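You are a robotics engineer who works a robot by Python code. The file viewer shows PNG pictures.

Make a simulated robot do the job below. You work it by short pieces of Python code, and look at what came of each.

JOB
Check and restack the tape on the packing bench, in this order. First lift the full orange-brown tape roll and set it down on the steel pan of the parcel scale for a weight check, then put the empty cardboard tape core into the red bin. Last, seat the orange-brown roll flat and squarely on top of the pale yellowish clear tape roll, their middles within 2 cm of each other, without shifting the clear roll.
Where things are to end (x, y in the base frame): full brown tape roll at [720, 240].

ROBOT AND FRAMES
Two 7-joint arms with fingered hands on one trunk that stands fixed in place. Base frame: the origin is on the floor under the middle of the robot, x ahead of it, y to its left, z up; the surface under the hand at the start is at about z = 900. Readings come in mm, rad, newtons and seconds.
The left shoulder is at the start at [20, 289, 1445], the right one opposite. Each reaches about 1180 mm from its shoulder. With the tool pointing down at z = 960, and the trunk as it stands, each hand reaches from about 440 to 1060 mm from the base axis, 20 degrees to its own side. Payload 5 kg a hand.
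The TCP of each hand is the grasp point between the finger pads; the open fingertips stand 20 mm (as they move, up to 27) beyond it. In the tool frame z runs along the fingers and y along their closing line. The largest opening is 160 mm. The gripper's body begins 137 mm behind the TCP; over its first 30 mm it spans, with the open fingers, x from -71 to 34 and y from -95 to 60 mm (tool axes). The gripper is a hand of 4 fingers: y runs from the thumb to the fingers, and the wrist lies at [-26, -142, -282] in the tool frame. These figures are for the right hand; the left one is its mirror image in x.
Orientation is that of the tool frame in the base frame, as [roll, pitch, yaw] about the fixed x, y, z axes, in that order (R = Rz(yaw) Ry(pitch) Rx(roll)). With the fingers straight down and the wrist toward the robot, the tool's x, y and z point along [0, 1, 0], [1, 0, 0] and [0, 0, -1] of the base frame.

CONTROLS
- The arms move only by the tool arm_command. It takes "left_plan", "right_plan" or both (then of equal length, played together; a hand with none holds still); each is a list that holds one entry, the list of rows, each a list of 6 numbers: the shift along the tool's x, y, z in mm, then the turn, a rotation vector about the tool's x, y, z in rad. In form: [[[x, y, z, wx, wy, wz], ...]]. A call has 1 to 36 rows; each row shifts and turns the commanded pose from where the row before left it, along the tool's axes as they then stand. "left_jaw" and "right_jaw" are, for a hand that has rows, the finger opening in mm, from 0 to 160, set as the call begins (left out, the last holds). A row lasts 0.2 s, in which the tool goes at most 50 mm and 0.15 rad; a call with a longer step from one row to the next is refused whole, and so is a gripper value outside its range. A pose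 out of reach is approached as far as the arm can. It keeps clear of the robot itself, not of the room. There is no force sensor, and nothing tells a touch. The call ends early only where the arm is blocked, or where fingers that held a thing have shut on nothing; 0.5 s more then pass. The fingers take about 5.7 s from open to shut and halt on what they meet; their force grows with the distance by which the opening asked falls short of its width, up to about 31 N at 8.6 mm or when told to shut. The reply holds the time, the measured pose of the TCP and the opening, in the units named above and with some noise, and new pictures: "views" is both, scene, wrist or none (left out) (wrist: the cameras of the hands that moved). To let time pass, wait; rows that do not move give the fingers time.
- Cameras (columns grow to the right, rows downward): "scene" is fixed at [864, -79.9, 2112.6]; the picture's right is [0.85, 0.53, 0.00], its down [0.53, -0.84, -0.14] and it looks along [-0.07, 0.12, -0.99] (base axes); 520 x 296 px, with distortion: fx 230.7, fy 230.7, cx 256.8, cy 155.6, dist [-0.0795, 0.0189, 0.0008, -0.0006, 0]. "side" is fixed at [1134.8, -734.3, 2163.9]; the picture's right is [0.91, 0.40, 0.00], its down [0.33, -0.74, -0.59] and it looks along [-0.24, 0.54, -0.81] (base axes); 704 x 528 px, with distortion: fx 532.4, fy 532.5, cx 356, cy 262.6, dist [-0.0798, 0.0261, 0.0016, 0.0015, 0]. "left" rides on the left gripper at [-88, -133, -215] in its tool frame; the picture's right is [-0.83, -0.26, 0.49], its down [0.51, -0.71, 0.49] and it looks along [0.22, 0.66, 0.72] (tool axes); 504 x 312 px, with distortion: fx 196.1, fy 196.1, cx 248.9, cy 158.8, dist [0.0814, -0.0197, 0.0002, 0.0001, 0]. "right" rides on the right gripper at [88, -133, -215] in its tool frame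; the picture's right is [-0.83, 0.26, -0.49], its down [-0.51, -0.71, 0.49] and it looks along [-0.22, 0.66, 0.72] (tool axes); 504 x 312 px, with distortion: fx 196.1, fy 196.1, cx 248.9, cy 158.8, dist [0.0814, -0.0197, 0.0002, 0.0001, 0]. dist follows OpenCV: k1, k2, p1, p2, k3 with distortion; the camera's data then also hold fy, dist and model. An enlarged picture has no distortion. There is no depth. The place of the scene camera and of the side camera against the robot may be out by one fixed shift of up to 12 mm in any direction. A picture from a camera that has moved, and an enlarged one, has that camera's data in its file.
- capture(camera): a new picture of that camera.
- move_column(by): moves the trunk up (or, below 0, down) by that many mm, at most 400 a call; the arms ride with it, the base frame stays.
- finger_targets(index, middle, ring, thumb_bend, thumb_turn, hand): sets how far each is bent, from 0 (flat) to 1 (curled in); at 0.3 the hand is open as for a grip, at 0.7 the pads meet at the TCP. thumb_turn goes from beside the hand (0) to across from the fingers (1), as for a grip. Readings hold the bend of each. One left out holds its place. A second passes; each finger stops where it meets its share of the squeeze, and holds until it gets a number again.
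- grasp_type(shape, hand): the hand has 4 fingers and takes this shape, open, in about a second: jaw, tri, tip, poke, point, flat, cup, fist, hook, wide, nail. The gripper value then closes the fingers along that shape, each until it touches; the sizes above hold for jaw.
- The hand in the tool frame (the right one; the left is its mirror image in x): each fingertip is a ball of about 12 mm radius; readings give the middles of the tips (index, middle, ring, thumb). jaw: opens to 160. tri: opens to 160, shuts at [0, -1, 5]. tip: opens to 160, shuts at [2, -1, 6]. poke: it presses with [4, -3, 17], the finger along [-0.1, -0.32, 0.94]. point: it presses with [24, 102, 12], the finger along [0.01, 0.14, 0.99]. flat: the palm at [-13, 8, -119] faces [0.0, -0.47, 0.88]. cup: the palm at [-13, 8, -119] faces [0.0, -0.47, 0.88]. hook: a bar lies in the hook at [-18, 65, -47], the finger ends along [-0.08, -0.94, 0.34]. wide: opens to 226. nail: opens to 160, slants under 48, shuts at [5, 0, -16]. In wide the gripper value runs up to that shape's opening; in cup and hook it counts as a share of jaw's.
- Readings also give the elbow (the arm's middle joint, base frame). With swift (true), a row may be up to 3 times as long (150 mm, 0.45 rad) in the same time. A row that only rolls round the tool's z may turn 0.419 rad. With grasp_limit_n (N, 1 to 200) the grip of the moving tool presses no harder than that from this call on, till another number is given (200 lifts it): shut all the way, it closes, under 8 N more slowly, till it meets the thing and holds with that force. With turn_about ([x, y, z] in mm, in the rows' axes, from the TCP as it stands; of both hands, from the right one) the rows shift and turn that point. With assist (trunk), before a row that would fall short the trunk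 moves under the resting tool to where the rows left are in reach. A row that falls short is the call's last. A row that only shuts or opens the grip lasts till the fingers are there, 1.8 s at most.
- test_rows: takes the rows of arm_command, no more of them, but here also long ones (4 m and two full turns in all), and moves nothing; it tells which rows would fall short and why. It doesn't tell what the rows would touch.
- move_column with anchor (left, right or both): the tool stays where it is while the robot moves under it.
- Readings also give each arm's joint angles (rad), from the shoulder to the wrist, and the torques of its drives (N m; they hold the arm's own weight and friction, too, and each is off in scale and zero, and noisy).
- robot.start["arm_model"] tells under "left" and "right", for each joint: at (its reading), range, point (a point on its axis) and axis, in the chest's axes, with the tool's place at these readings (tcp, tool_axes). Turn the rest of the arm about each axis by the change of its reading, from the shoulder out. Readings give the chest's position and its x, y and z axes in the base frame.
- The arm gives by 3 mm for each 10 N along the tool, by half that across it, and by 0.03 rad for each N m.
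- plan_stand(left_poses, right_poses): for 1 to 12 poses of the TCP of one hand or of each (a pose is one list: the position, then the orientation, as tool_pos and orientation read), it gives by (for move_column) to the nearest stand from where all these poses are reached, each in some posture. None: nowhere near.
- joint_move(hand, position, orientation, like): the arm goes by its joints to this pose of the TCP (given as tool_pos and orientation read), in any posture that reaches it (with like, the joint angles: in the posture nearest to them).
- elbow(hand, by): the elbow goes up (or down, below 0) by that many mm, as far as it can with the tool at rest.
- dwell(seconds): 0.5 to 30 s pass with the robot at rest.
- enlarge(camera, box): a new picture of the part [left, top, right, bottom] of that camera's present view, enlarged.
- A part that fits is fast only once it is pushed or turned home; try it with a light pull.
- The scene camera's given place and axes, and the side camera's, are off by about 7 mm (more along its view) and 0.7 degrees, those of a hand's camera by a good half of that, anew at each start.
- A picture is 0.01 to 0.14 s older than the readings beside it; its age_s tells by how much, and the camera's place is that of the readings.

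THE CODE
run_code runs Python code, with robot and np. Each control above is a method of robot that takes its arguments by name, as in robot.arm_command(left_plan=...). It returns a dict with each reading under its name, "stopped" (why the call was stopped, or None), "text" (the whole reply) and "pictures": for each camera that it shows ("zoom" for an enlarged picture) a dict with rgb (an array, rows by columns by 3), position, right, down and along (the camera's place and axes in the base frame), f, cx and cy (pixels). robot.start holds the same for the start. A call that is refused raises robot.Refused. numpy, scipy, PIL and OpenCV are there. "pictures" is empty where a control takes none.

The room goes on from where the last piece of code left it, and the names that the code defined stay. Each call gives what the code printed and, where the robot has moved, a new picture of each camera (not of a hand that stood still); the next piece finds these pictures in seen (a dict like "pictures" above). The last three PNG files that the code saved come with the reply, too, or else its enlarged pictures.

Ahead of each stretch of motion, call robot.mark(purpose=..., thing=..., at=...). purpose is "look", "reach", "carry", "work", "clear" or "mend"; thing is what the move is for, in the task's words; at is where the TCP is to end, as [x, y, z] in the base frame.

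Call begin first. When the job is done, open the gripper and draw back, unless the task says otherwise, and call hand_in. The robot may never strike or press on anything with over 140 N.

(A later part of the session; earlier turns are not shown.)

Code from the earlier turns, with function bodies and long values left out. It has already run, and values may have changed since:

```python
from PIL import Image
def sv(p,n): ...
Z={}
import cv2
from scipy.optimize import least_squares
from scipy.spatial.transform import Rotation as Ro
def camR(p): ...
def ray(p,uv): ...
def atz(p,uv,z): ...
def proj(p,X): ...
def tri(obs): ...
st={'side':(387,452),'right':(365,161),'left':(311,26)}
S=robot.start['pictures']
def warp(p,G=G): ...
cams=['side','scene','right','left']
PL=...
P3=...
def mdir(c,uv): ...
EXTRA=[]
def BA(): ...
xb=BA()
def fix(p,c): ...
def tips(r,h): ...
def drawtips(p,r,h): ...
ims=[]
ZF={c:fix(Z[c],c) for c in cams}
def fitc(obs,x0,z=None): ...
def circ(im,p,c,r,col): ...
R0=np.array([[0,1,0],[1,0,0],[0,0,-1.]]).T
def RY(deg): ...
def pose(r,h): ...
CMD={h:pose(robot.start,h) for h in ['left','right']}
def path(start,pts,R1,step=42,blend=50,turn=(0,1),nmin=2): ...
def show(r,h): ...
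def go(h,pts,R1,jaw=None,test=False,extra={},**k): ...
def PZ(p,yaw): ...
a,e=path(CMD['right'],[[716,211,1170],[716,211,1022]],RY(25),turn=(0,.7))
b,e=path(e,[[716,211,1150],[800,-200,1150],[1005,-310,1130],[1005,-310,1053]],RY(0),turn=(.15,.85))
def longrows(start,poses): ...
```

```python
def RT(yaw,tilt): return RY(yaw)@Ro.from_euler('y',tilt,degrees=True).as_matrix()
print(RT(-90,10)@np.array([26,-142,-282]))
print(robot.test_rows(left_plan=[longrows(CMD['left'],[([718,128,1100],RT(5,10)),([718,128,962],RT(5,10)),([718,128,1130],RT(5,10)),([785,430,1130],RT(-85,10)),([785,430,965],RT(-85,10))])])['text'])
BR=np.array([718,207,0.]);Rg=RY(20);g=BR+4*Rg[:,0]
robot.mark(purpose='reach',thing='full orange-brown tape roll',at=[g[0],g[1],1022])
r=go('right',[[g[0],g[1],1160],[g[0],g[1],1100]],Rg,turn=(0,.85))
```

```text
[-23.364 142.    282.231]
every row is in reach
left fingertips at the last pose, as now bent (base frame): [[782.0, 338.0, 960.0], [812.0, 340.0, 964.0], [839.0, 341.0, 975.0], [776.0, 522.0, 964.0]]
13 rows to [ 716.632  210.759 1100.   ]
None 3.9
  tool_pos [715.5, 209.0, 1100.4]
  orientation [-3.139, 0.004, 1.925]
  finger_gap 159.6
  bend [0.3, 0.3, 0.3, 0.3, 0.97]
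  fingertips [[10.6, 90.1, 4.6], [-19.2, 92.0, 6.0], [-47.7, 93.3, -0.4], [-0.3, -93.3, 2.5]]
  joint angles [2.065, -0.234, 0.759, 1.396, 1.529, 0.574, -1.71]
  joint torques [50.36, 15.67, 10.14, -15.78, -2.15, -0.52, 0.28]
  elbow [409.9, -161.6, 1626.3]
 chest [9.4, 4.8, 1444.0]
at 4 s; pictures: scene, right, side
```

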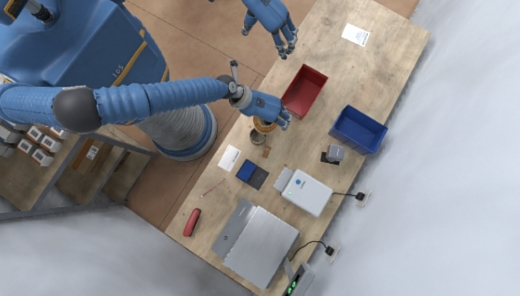

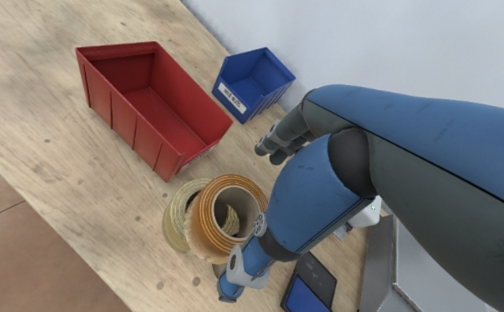

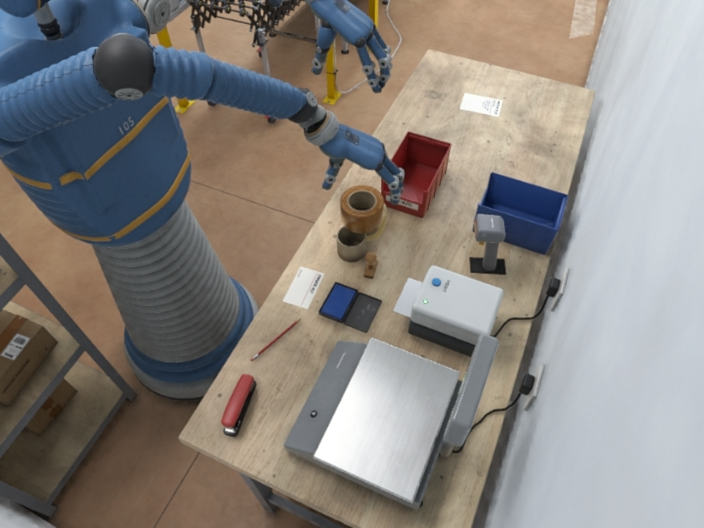

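```python
def zoom(cam,box): return fix(robot.enlarge(camera=cam,box=box)['pictures']['zoom'],cam)
def up(p,k=2):
    q=dict(p);q['rgb']=cv2.resize(np.asarray(p['rgb']).astype('uint8'),None,fx=k,fy=k,interpolation=cv2.INTER_CUBIC);q['f']=p['f']*k;q['cx']=(p['cx']+.5)*k-.5;q['cy']=(p['cy']+.5)*k-.5;return q
p1=up(zoom('right',[145,165,295,295]));im=p1['rgb'].copy()
circ(im,p1,[716.5,205.4,1049.5],61.3,(0,255,0));circ(im,p1,[716.5,205.4,1049.5],38,(0,255,0));circ(im,p1,[716.4,236,978],61.5,(255,0,255));circ(im,p1,[716.4,236,906],61.5,(255,0,255))
Image.fromarray(im).save('a.png')
p2=zoom('side',[305,140,425,275]);Image.fromarray(drawtips(p2,r,'right')).save('b.png')
p3=zoom('scene',[240,90,300,150]);Image.fromarray(drawtips(up(p3),r,'right')).save('c.png')
```

```text
at 4 s; pictures: a.png, b.png, c.png
```

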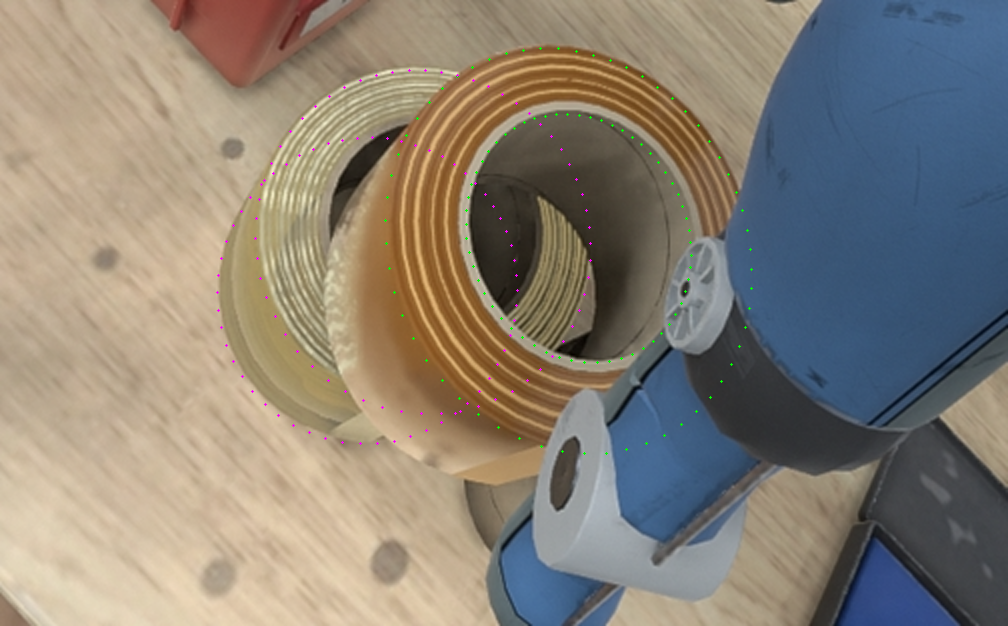

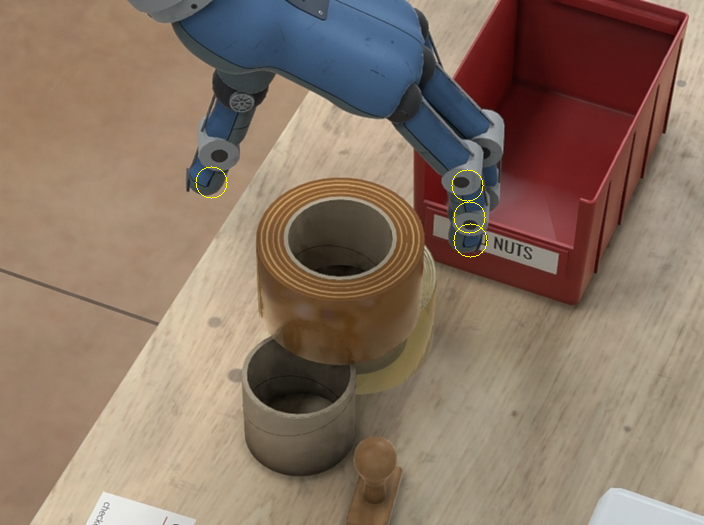

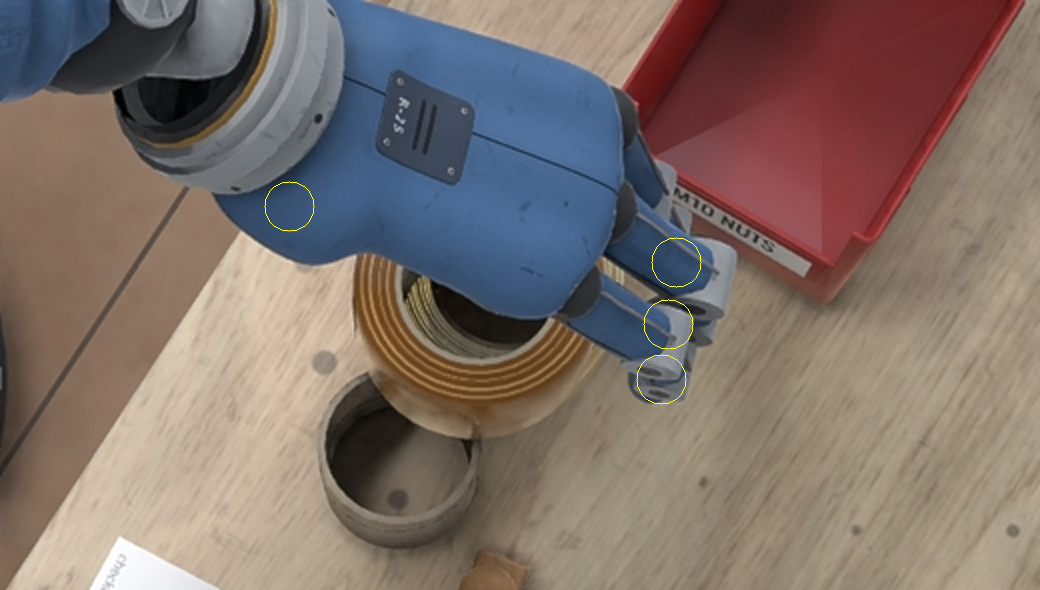

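```python
r=go('right',[[g[0],g[1],1022]],Rg,step=30)
def grip(h,w,n=1,**k):
    r=robot.arm_command(**{h+'_plan':[[[0]*6]*n],h+'_jaw':w},**k);show(r,h);return r
r=grip('right',107)
p1=up(zoom('right',[130,110,330,312]));im=p1['rgb'].copy()
circ(im,p1,[716.5,205.4,1049.5],61.3,(0,255,0));circ(im,p1,[716.5,205.4,1049.5],38,(0,255,0));circ(im,p1,[716.4,236,978],61.5,(255,0,255));circ(im,p1,[716.4,236,906],61.5,(255,0,255))
Image.fromarray(im).save('a.png');HG=p1;rg=r
p2=zoom('side',[305,160,425,275]);Image.fromarray(drawtips(p2,r,'right')).save('b.png')
```

```text
4 rows to [ 716.632  210.759 1022.   ]
None 5.1
  tool_pos [715.4, 208.6, 1024.5]
  orientation [-3.137, 0.004, 1.925]
  finger_gap 159.6
  bend [0.3, 0.3, 0.3, 0.3, 0.97]
  fingertips [[10.6, 90.1, 4.6], [-19.2, 92.0, 6.0], [-47.7, 93.3, -0.4], [-0.3, -93.3, 2.5]]
  joint angles [1.895, -0.222, 0.782, 1.351, 1.309, 0.62, -1.607]
  joint torques [51.6, 8.55, 12.41, -12.33, -2.43, -0.38, 0.26]
  elbow [435.7, -165.5, 1555.6]
 chest [9.6, 4.8, 1444.3]
None 6.8
  tool_pos [715.4, 208.7, 1024.0]
  orientation [-3.135, 0.004, 1.926]
  finger_gap 118.6
  bend [0.41, 0.41, 0.43, 0.41, 0.99]
  fingertips [[10.6, 70.3, 6.9], [-19.6, 70.3, 5.5], [-47.7, 66.0, 0.3], [-0.1, -68.8, 6.2]]
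  joint angles [1.894, -0.222, 0.784, 1.349, 1.318, 0.62, -1.616]
  joint torques [51.7, 10.91, 12.74, -12.4, -2.46, -0.17, 0.32]
  elbow [435.7, -165.5, 1555.6]
 chest [9.7, 5.0, 1444.3]
at 7 s; pictures: scene, right, side, a.png, b.png
```

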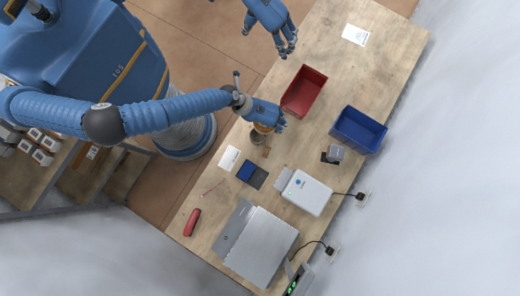

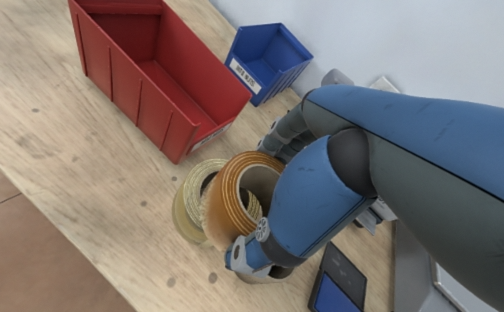

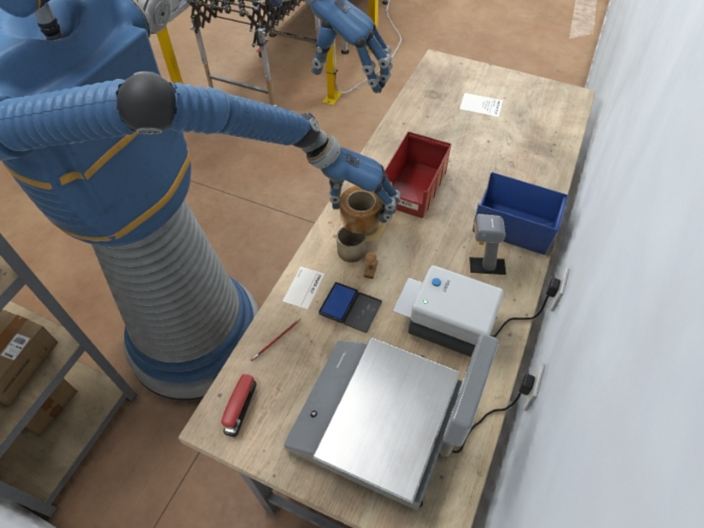

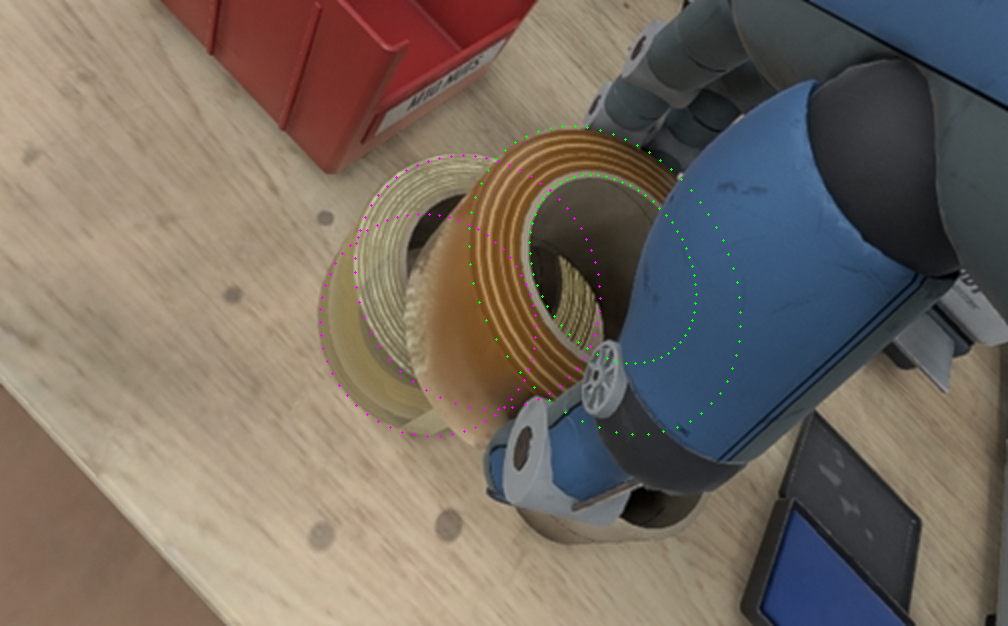

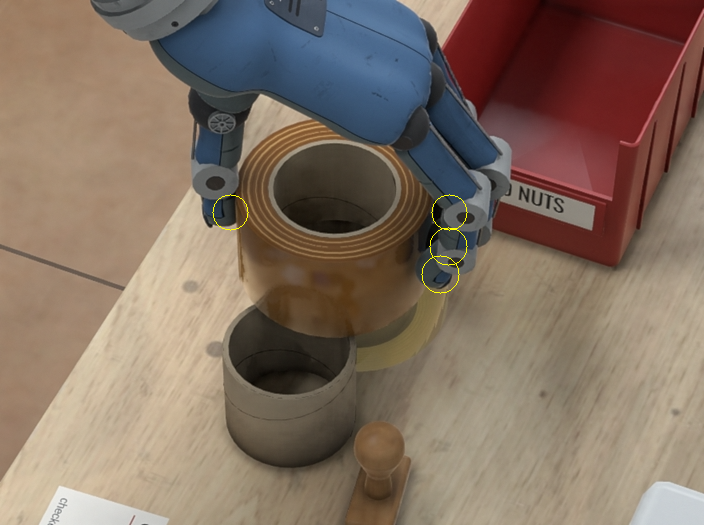

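```python
robot.mark(purpose='carry',thing='full orange-brown tape roll to the steel pan of the parcel scale',at=[1002,-310,1054])
r=go('right',[[g[0],g[1],1140],[1002,-310,1140],[1002,-310,1085]],RY(0),turn=(.15,.9),step=38,blend=55)
p1=up(zoom('right',[130,110,330,312]));sv(p1,'a.png')
p2=zoom('side',[300,310,490,500]);im=drawtips(p2,r,'right');Image.fromarray(im).save('b.png')
p3=zoom('side',[320,190,410,285]);im=np.asarray(p3['rgb']).astype('uint8').copy()
for z in (906,978): circ(im,p3,[716.4,236,z],61.5,(255,0,255));circ(im,p3,[716.6,130,z],41,(0,255,0))
Image.fromarray(im).save('c.png')
```

```text
23 rows to [1002. -310. 1085.]
None 11.8
  tool_pos [1001.4, -314.0, 1085.5]
  orientation [-3.14, -0.002, 1.57]
  finger_gap 116.0
  bend [0.41, 0.41, 0.43, 0.42, 0.99]
  fingertips [[10.6, 70.3, 6.9], [-19.4, 70.7, 5.5], [-47.7, 66.0, 0.3], [0.6, -69.2, 5.2]]
  joint angles [1.672, 0.342, 0.976, 0.693, 1.834, 0.679, -2.747]
  joint torques [70.05, 0.42, 13.17, -12.63, -0.95, -3.99, 0.45]
  elbow [452.3, -411.5, 1466.4]
 chest [12.4, -1.1, 1444.8]
at 12 s; pictures: scene, right, side, a.png, b.png, c.png
```

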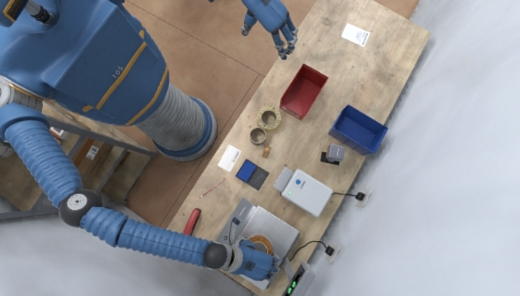

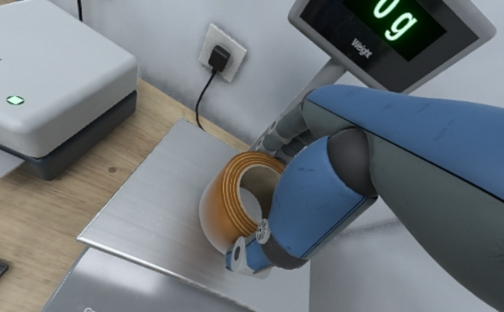

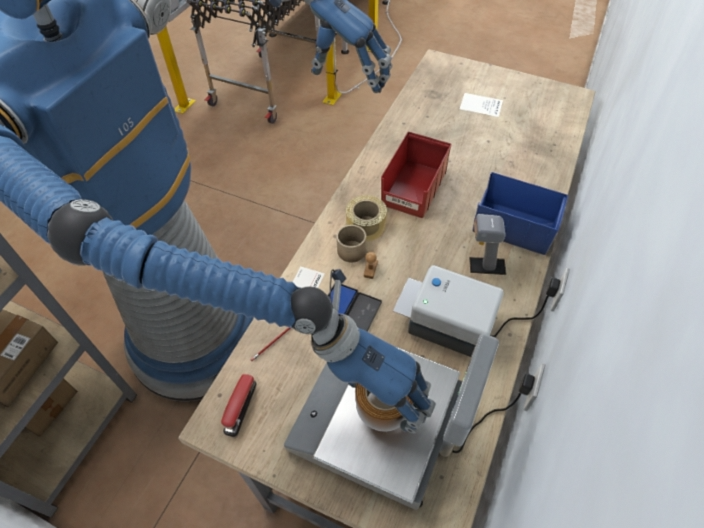

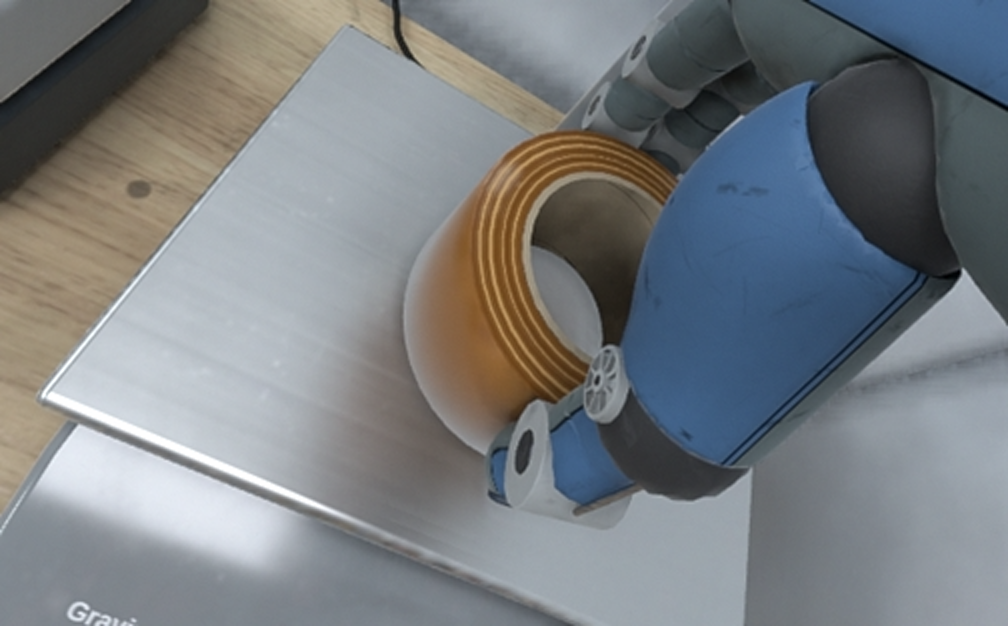

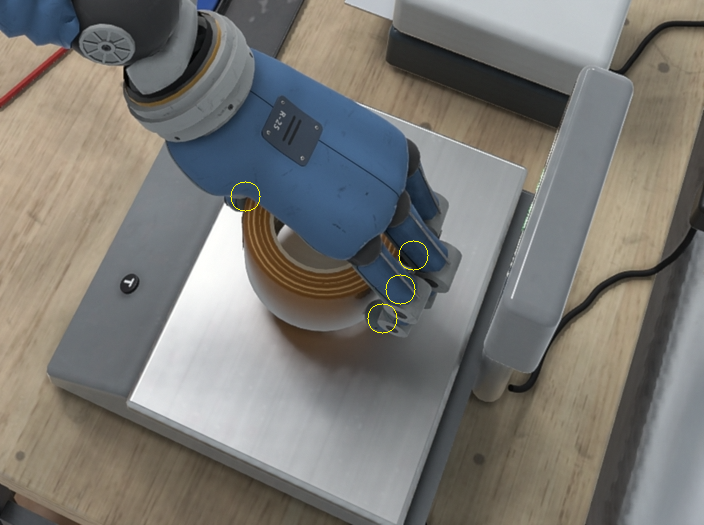

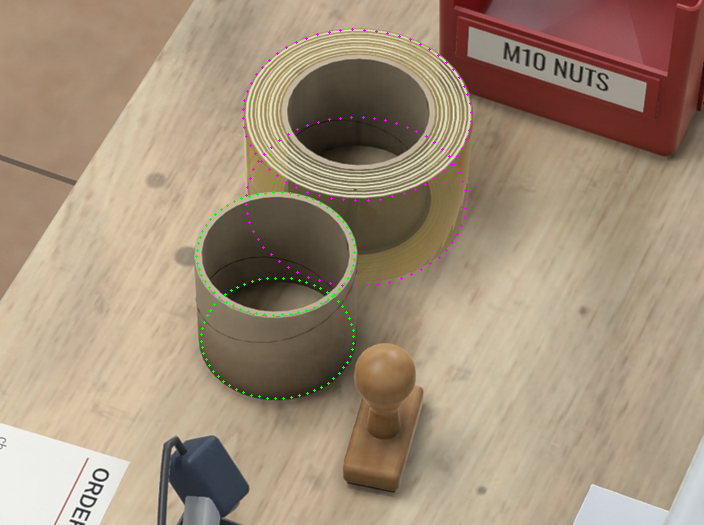

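```python
sa=fix(Z['a2'],'side');sc=fix(Z['c2'],'scene')
c1=tri([(p1,(40,394)),(sa,(302,45)),(sc,(256,53))]);c2=tri([(p1,(350,25)),(sa,(529,133)),(sc,(361,120))]);print(c1,c2)
zp=(c1[0][2]+c2[0][2])/2
if abs(zp-1009)<4:
    r=go('right',[[1002,-310,1054]],RY(0),step=12)
    sv(zoom('right',[280,0,504,130]),'a.png');sv(up(zoom('right',[130,110,330,312])),'b.png');sv(zoom('scene',[275,258,325,296]),'c.png')
```

```text
(array([ 905.3, -163.5, 1007.9]), [1.0, 1.0, 1.2]) (array([1129.7, -163.8, 1010.5]), [2.5, 1.0, 1.9])
4 rows to [1002. -310. 1054.]
None 13.2
  tool_pos [1001.9, -312.9, 1056.9]
  orientation [-3.14, 0.0, 1.57]
  finger_gap 115.9
  bend [0.41, 0.41, 0.43, 0.42, 0.99]
  fingertips [[10.6, 70.3, 6.9], [-19.4, 70.7, 5.5], [-47.7, 66.0, 0.3], [0.6, -69.2, 5.2]]
  joint angles [1.625, 0.323, 0.984, 0.651, 1.833, 0.656, -2.761]
  joint torques [66.95, 0.58, 10.36, -10.46, -0.94, -3.43, 0.37]
  elbow [454.9, -404.0, 1448.2]
 chest [12.2, -0.8, 1444.8]
at 13 s; pictures: scene, right, side, a.png, b.png, c.png
```

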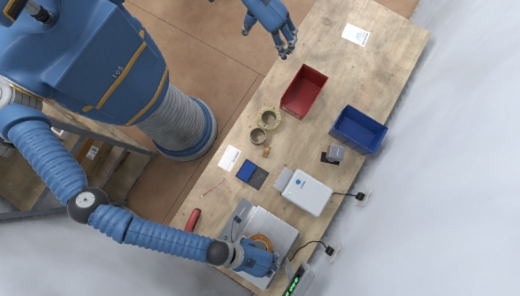

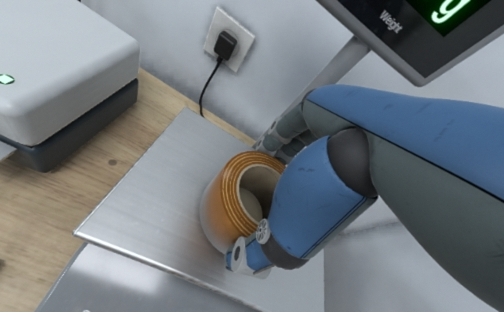

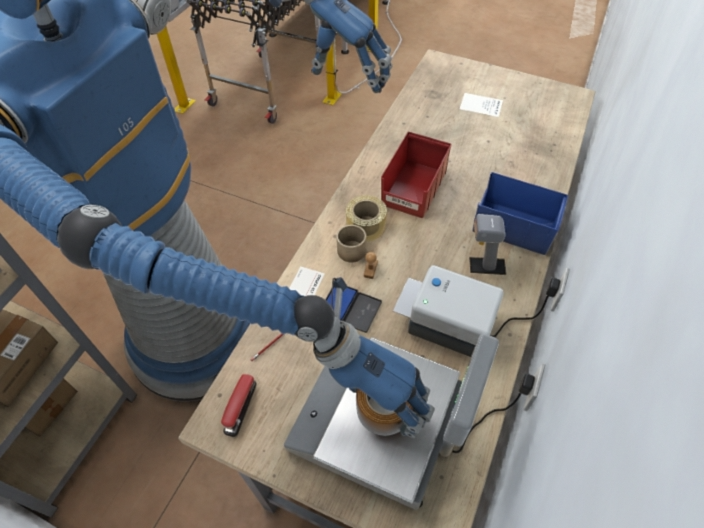

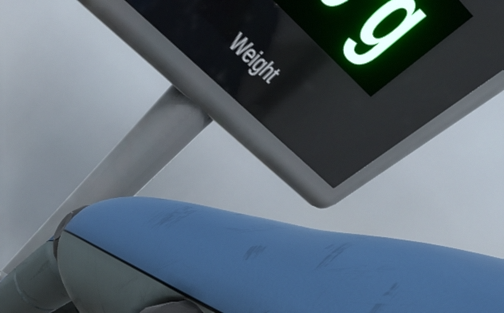

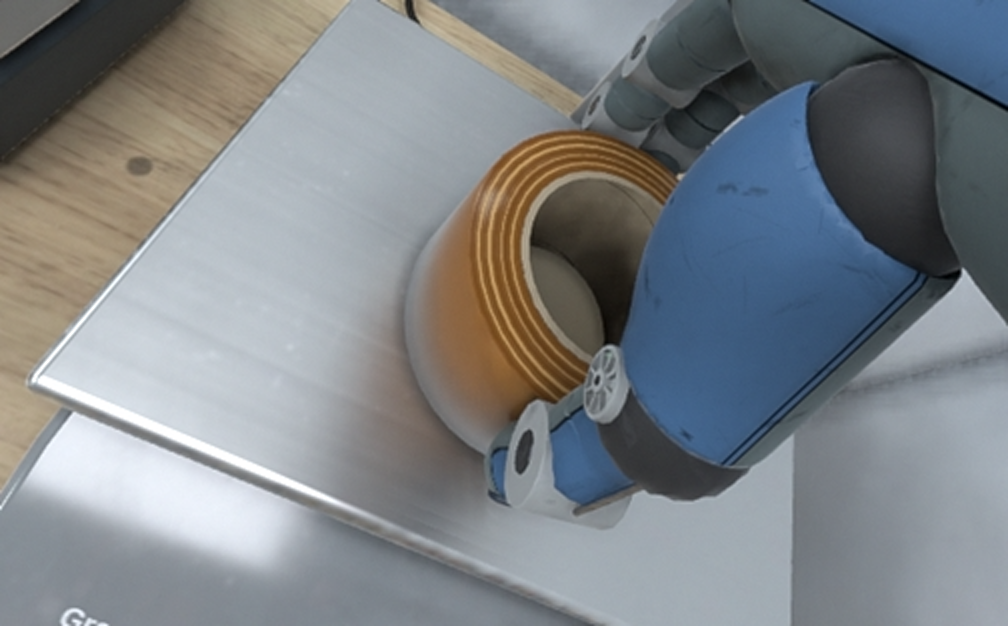

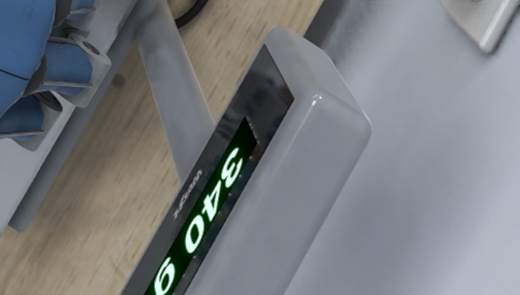

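```python
dc=tri([(fix(seen['right'],'right'),(422,85)),(sa,(490,312))]);print(dc)
robot.mark(purpose='clear',thing='full orange-brown tape roll on the scale pan',at=[995,-310,1125])
r=grip('right',152)
if dc[0][0]>1128:
    r=go('right',[[995,-310,1125]],RY(0),step=28)
sv(zoom('right',[280,0,504,160]),'a.png');p1=up(zoom('right',[130,110,330,312]));sv(p1,'b.png');sv(zoom('scene',[275,258,325,296]),'c.png')
```

```text
(array([1146.2, -408.9, 1231.2]), [1.5, 1.5])
None 15.6
  tool_pos [1001.3, -312.2, 1055.8]
  orientation [3.141, 0.0, 1.57]
  finger_gap 151.3
  bend [0.32, 0.32, 0.32, 0.32, 0.97]
  fingertips [[10.0, 87.8, 6.2], [-19.0, 87.6, 5.6], [-48.1, 89.1, 1.4], [-0.8, -90.1, 4.5]]
  joint angles [1.627, 0.328, 0.977, 0.665, 1.826, 0.648, -2.745]
  joint torques [68.02, 0.06, 10.79, -11.69, -0.71, -3.42, 0.46]
  elbow [451.2, -406.7, 1451.2]
 chest [12.0, -0.9, 1444.8]
4 rows to [ 995. -310. 1125.]
None 17.0
  tool_pos [994.0, -311.6, 1125.4]
  orientation [-3.14, 0.0, 1.57]
  finger_gap 151.3
  bend [0.32, 0.32, 0.32, 0.32, 0.97]
  fingertips [[10.0, 87.8, 6.2], [-19.0, 87.6, 5.6], [-48.1, 89.1, 1.4], [-0.8, -90.1, 4.5]]
  joint angles [1.751, 0.367, 0.941, 0.775, 1.838, 0.703, -2.705]
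  joint torques [68.46, -0.38, 13.06, -12.11, -0.87, -3.28, 0.33]
  elbow [443.2, -419.6, 1503.0]
 chest [12.4, -1.1, 1445.2]
at 17 s; pictures: scene, right, side, a.png, b.png, c.png
```

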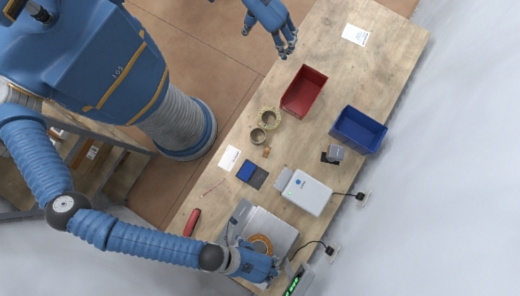

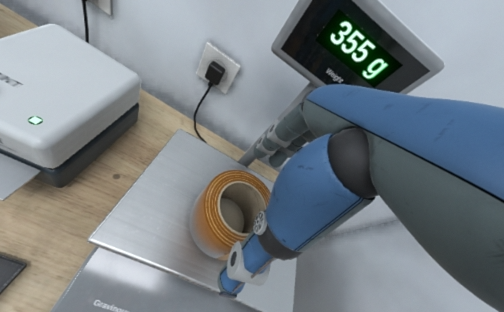

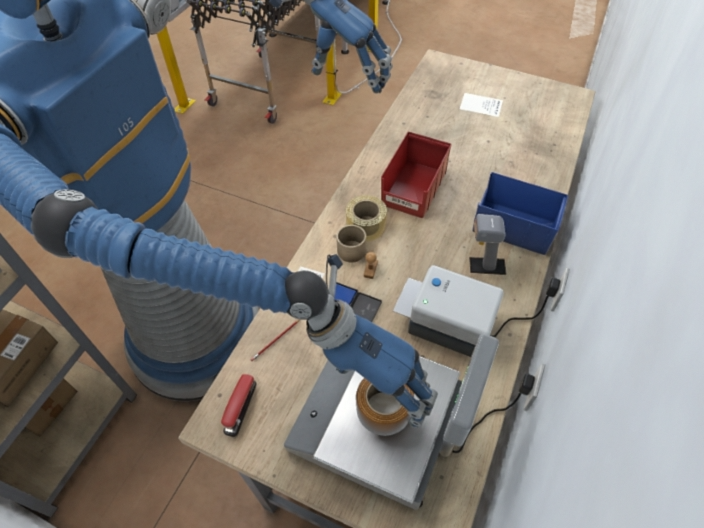

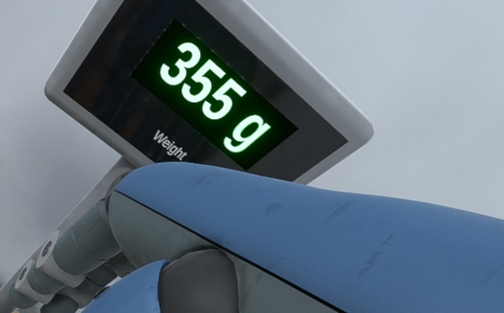

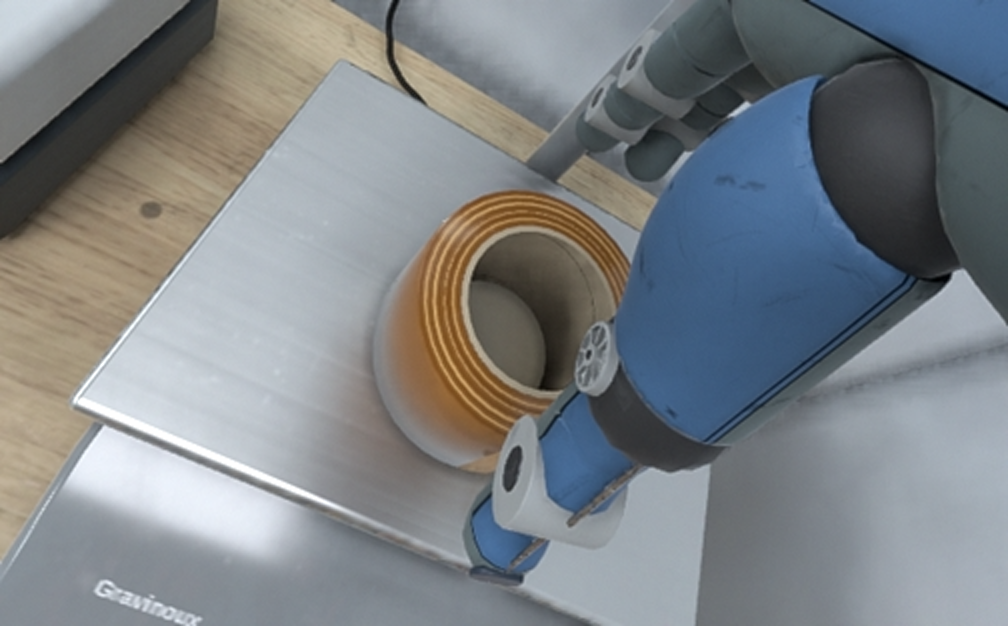

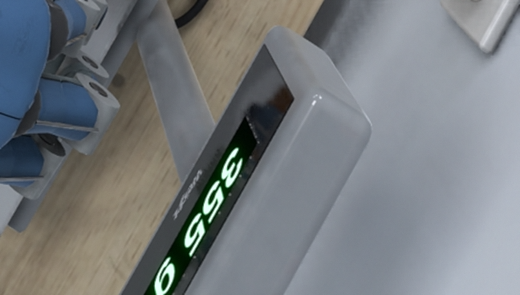

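```python
PAN=p1
print('stamp',tri([(ZF[c],st[c]) for c in st]))
s4=zoom('scene',[240,104,290,160]);im=up(s4)['rgb'].copy()
for z in (978,): circ(im,up(s4),[716.4,236,z],61.5,(255,0,255));circ(im,up(s4),[716.6,130,z],41,(0,255,0))
Image.fromarray(im).save('a.png');CL0=(p3,s4)
robot.mark(purpose='reach',thing='empty cardboard tape core',at=[718,126,962])
r=robot.grasp_type(shape='tri',hand='left');show(r,'left')
for yw in (0,10):
  print(robot.test_rows(left_plan=[longrows(CMD['left'],[([718,126,1100],RT(yw,10)),([718,126,962],RT(yw,10)),([718,126,1130],RT(yw,10)),([785,440,1130],RT(-87,10)),([785,440,965],RT(-87,10))])])['text'])
```

```text
stamp (array([796. ,  87.9, 967.4]), [0.9, 0.4, 0.5])
None 17.9
  tool_pos [590.0, 400.5, 1295.5]
  orientation [-3.14, 0.002, 1.57]
  finger_gap 157.6
  bend [0.31, 0.3, 0.92, 0.3, 0.97]
  fingertips [[-15.1, 90.9, 5.0], [16.2, 92.1, 6.1], [44.9, -12.2, -79.8], [0.0, -92.5, 3.0]]
  joint angles [2.974, 0.335, -0.162, 2.185, -0.855, -0.138, 0.496]
  joint torques [29.66, -13.75, 7.34, -18.6, -0.48, 3.29, 0.41]
  elbow [124.0, 440.6, 1855.9]
 chest [12.0, -1.0, 1445.2]
every row is in reach
left fingertips at the last pose, as now bent (base frame): [[775.0, 348.0, 959.0], [806.0, 348.0, 963.0], [814.0, 453.0, 1052.0], [780.0, 532.0, 964.0]]
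every row is in reach
left fingertips at the last pose, as now bent (base frame): [[775.0, 348.0, 959.0], [806.0, 349.0, 963.0], [814.0, 453.0, 1052.0], [780.0, 532.0, 964.0]]
at 18 s; pictures: scene, side, a.png
```

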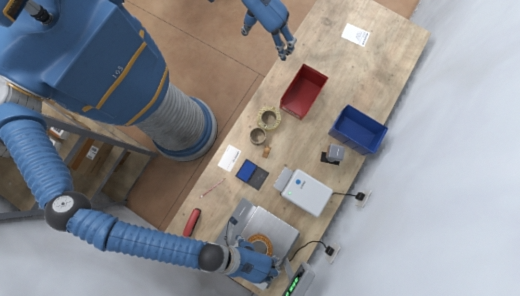

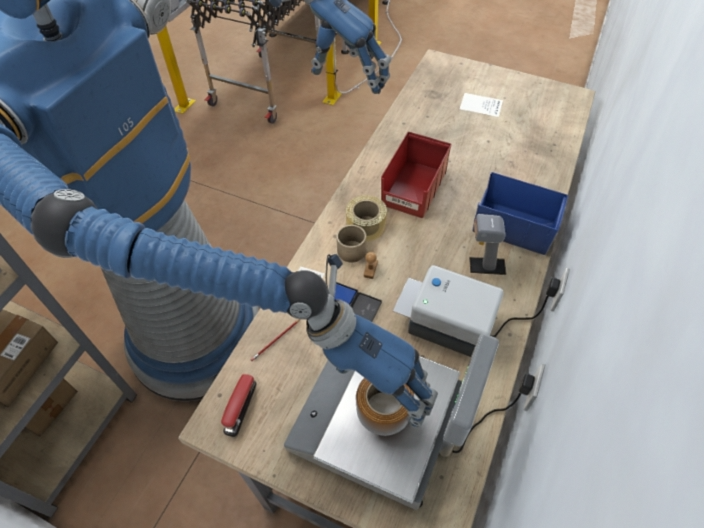

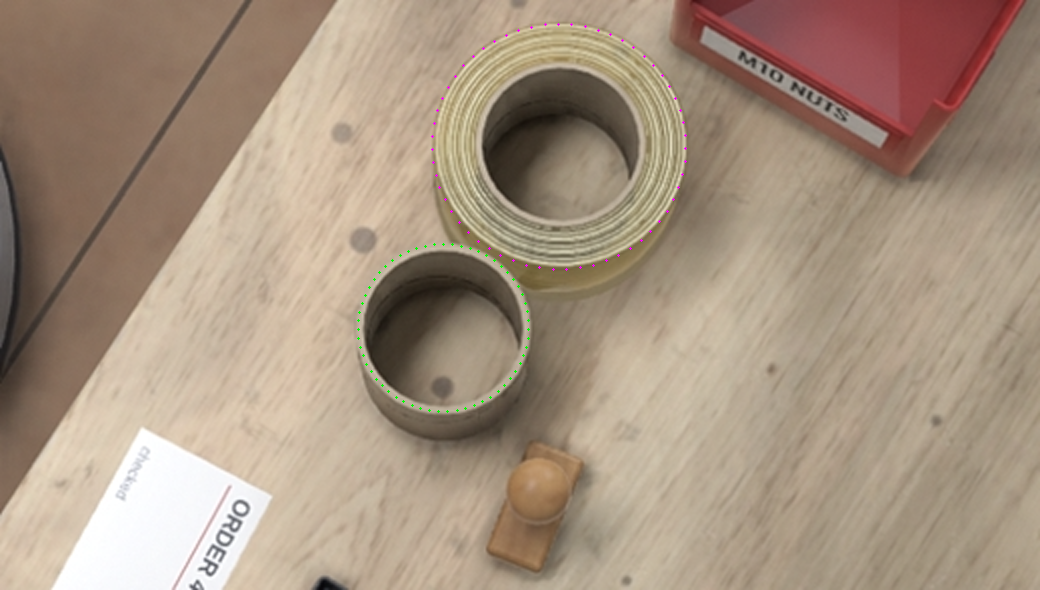

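```python
Rc=RT(10,10)
r=go('left',[[717,129,1110],[717,129,1025]],Rc,jaw=104,turn=(0,.8))
p1=up(zoom('left',[170,130,370,312]));im=p1['rgb'].copy()
for z in (906,978): circ(im,p1,[716.4,236.5,z],61,(255,0,255));circ(im,p1,[716.6,130,z],41.5,(0,255,0))
Image.fromarray(im).save('a.png')
p2=zoom('side',[300,170,420,290]);Image.fromarray(drawtips(p2,r,'left')).save('b.png');print(tips(r,'left'))
```

```text
14 rows to [ 717.  129. 1025.]
None 24.9
  tool_pos [716.6, 128.6, 1027.3]
  orientation [3.139, -0.174, 1.746]
  finger_gap 105.4
  bend [0.44, 0.44, 0.95, 0.43, 0.99]
  fingertips [[-14.9, 64.0, 7.0], [16.3, 64.6, 6.1], [45.2, -10.8, -85.0], [0.1, -65.9, 5.3]]
  joint angles [2.19, -0.178, 0.312, 1.768, 1.312, 0.576, -1.033]
  joint torques [49.14, 8.09, 3.28, -12.87, -1.6, 2.04, 0.37]
  elbow [396.7, 200.6, 1671.3]
 chest [13.4, -2.9, 1444.5]
[[ 781.99   126.474 1017.99 ]
 [ 777.249  156.682 1024.279]
 [ 700.553  156.03  1118.814]
 [ 651.54   118.145 1021.929]]
at 25 s; pictures: scene, left, side, a.png, b.png
```

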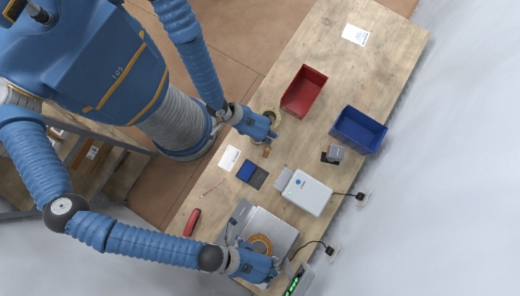

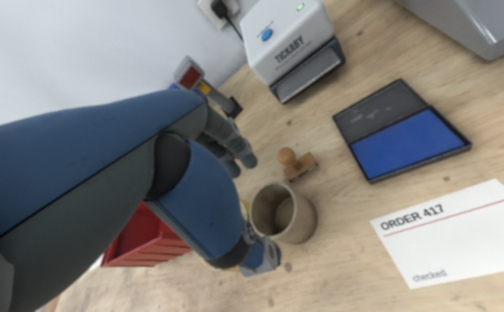

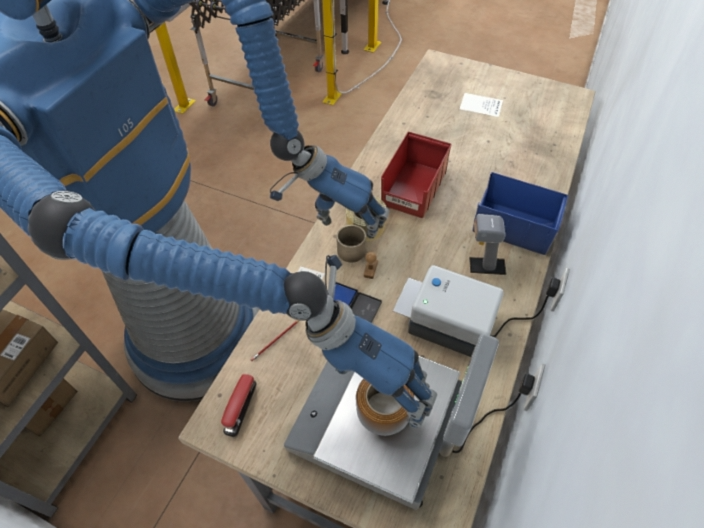

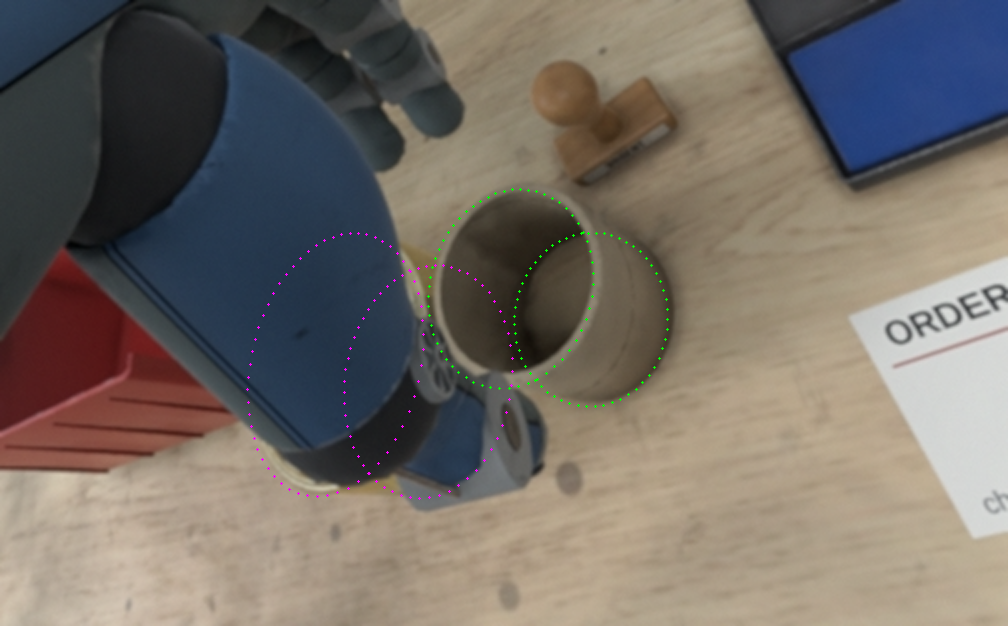

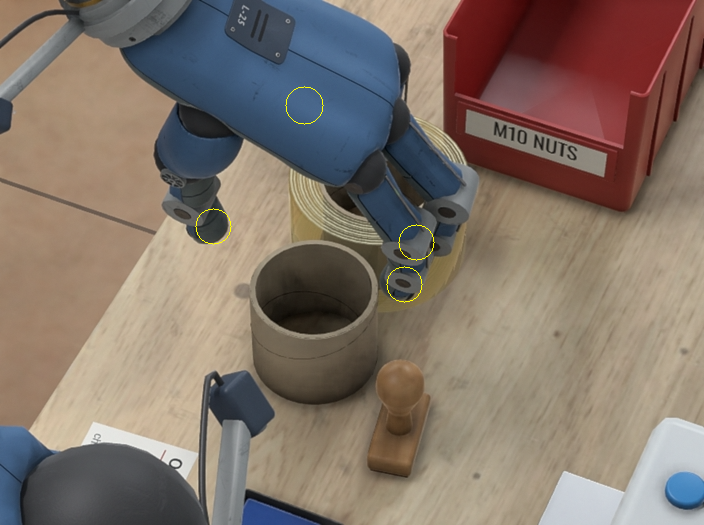

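```python
r=go('left',[[717.5,128.5,960]],Rc,step=25)
r=grip('left',68,grasp_limit_n=12)
p1=up(zoom('left',[170,130,370,312]));im=p1['rgb'].copy()
for z in (906,978): circ(im,p1,[716.6,130,z],41.5,(0,255,0))
Image.fromarray(im).save('a.png');rc=r
p2=zoom('side',[300,170,420,290]);Image.fromarray(drawtips(p2,r,'left')).save('b.png');print(tips(r,'left'))
sb=fix(Z['b2'],'side')
for uv in [(299,206),(450,250)]: print('bin floor back corners',atz(sb,uv,909))
for uv in [(184,360),(374,418)]: print('front lip',[atz(sb,uv,z) for z in (960,970,980)])
print(tri([(sb,(299,206)),(fix(S['scene'],'scene'),proj(S['scene'],[1400-667,1000-418,900])[0])]))
```

```text
4 rows to [717.5 128.5 960. ]
None 26.2
  tool_pos [718.1, 127.0, 961.4]
  orientation [3.141, -0.176, 1.744]
  finger_gap 105.4
  bend [0.44, 0.44, 0.95, 0.43, 0.99]
  fingertips [[-14.9, 64.0, 7.0], [16.3, 64.6, 6.1], [45.2, -10.8, -85.0], [0.1, -65.9, 5.3]]
  joint angles [2.058, -0.195, 0.286, 1.705, 1.197, 0.6, -0.923]
  joint torques [49.18, 5.98, 2.66, -11.88, -1.56, 2.61, 0.42]
  elbow [420.1, 192.7, 1618.8]
 chest [13.4, -3.0, 1444.5]
None 27.9
  tool_pos [718.1, 127.2, 960.9]
  orientation [3.141, -0.176, 1.744]
  finger_gap 74.8
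  bend [0.52, 0.52, 1.0, 0.5, 1.0]
  fingertips [[-14.1, 46.9, 6.7], [16.6, 49.1, 6.9], [44.8, -10.4, -97.6], [-0.1, -54.6, 5.2]]
  joint angles [2.058, -0.194, 0.286, 1.705, 1.196, 0.6, -0.92]
  joint torques [50.74, 6.33, 3.53, -12.76, -1.48, 2.57, 0.4]
  elbow [423.4, 194.5, 1623.2]
 chest [13.6, -2.9, 1444.5]
[[ 766.493  122.76   951.862]
 [ 763.445  152.947  957.042]
 [ 703.142  152.013 1064.83 ]
 [ 664.179  118.596  955.731]]
bin floor back corners [729.762 557.678 909.   ]
bin floor back corners [838.791 558.852 909.   ]
front lip [array([730.169, 344.773, 960.   ]), array([733.507, 335.739, 970.   ]), array([736.846, 326.704, 980.   ])]
front lip [array([856.211, 346.83 , 960.   ]), array([858.501, 337.779, 970.   ]), array([860.791, 328.727, 980.   ])]
(array([727.5, 560.2, 905.9]), [1.5, 1.5])
at 28 s; pictures: scene, left, side, a.png, b.png
```

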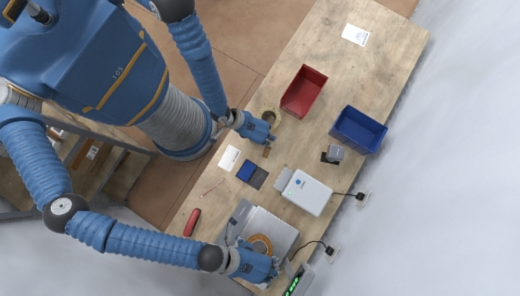

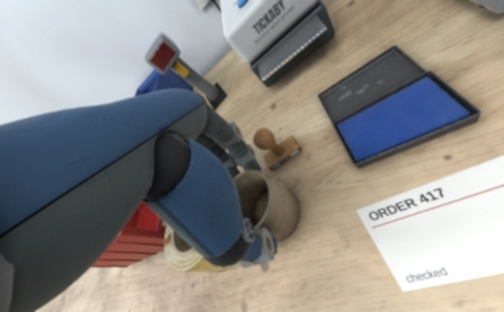

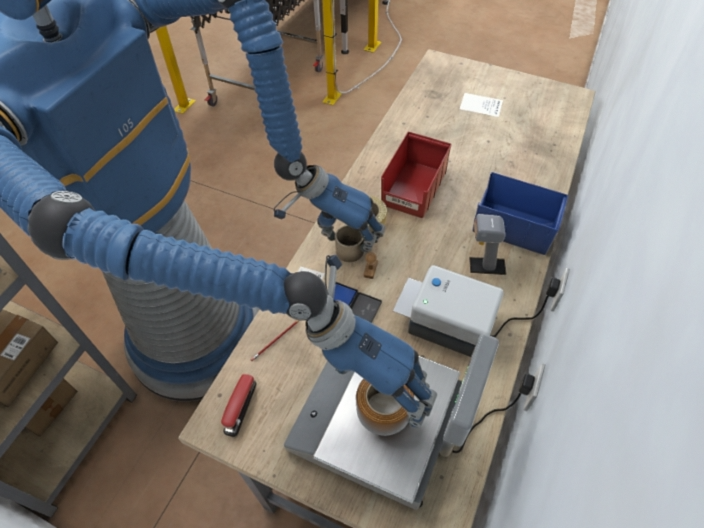

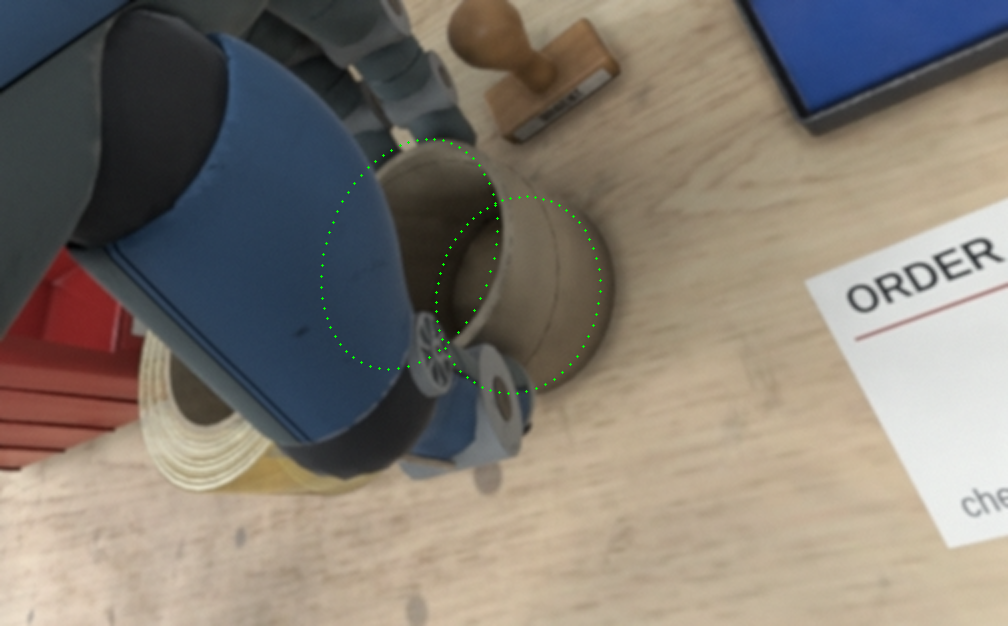

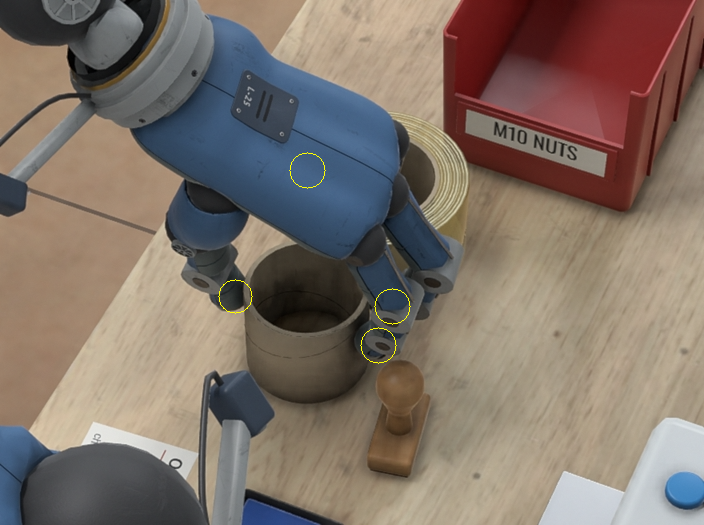

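```python
Rb=RT(-87,10)
robot.mark(purpose='carry',thing='empty cardboard tape core into the red bin',at=[788,435,963])
r=go('left',[[717.5,125,1135],[788,435,1135],[788,435,1090]],Rb,turn=(.17,.9),step=36,blend=60)
p1=up(zoom('left',[120,90,420,312]));sv(p1,'a.png')
p2=zoom('side',[350,90,480,230]);Image.fromarray(drawtips(p2,r,'left')).save('b.png');print(tips(r,'left'))
sv(up(zoom('scene',[265,45,345,125])),'c.png')
go('left',[[788,435,962]],Rb,step=28,test=True)
```

```text
20 rows to [ 788.  435. 1090.]
None 32.5
  tool_pos [786.2, 437.8, 1091.1]
  orientation [-3.141, -0.178, 0.054]
  finger_gap 75.0
  bend [0.53, 0.52, 1.0, 0.5, 1.0]
  fingertips [[-14.1, 46.9, 6.7], [16.6, 49.1, 6.9], [44.6, -6.7, -102.9], [-0.1, -54.6, 5.2]]
  joint angles [2.014, 0.545, 0.208, 1.047, 0.29, -1.03, -2.142]
  joint torques [55.47, -8.96, 11.6, -15.97, 2.82, -1.55, 0.35]
  elbow [383.5, 512.1, 1581.4]
 chest [14.8, 1.6, 1444.5]
[[ 776.064  390.288 1081.982]
 [ 806.389  389.724 1087.22 ]
 [ 811.479  445.815 1200.275]
 [ 784.068  492.368 1085.996]]
8 every row is in reach
left fingertips at the last pose, as now bent (base frame): [[776.0, 387.0, 955.0], [807.0, 387.0, 960.0], [814.0, 443.0, 1073.0], [786.0, 490.0, 959.0]]
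at 32 s; pictures: scene, left, side, a.png, b.png, c.png
```

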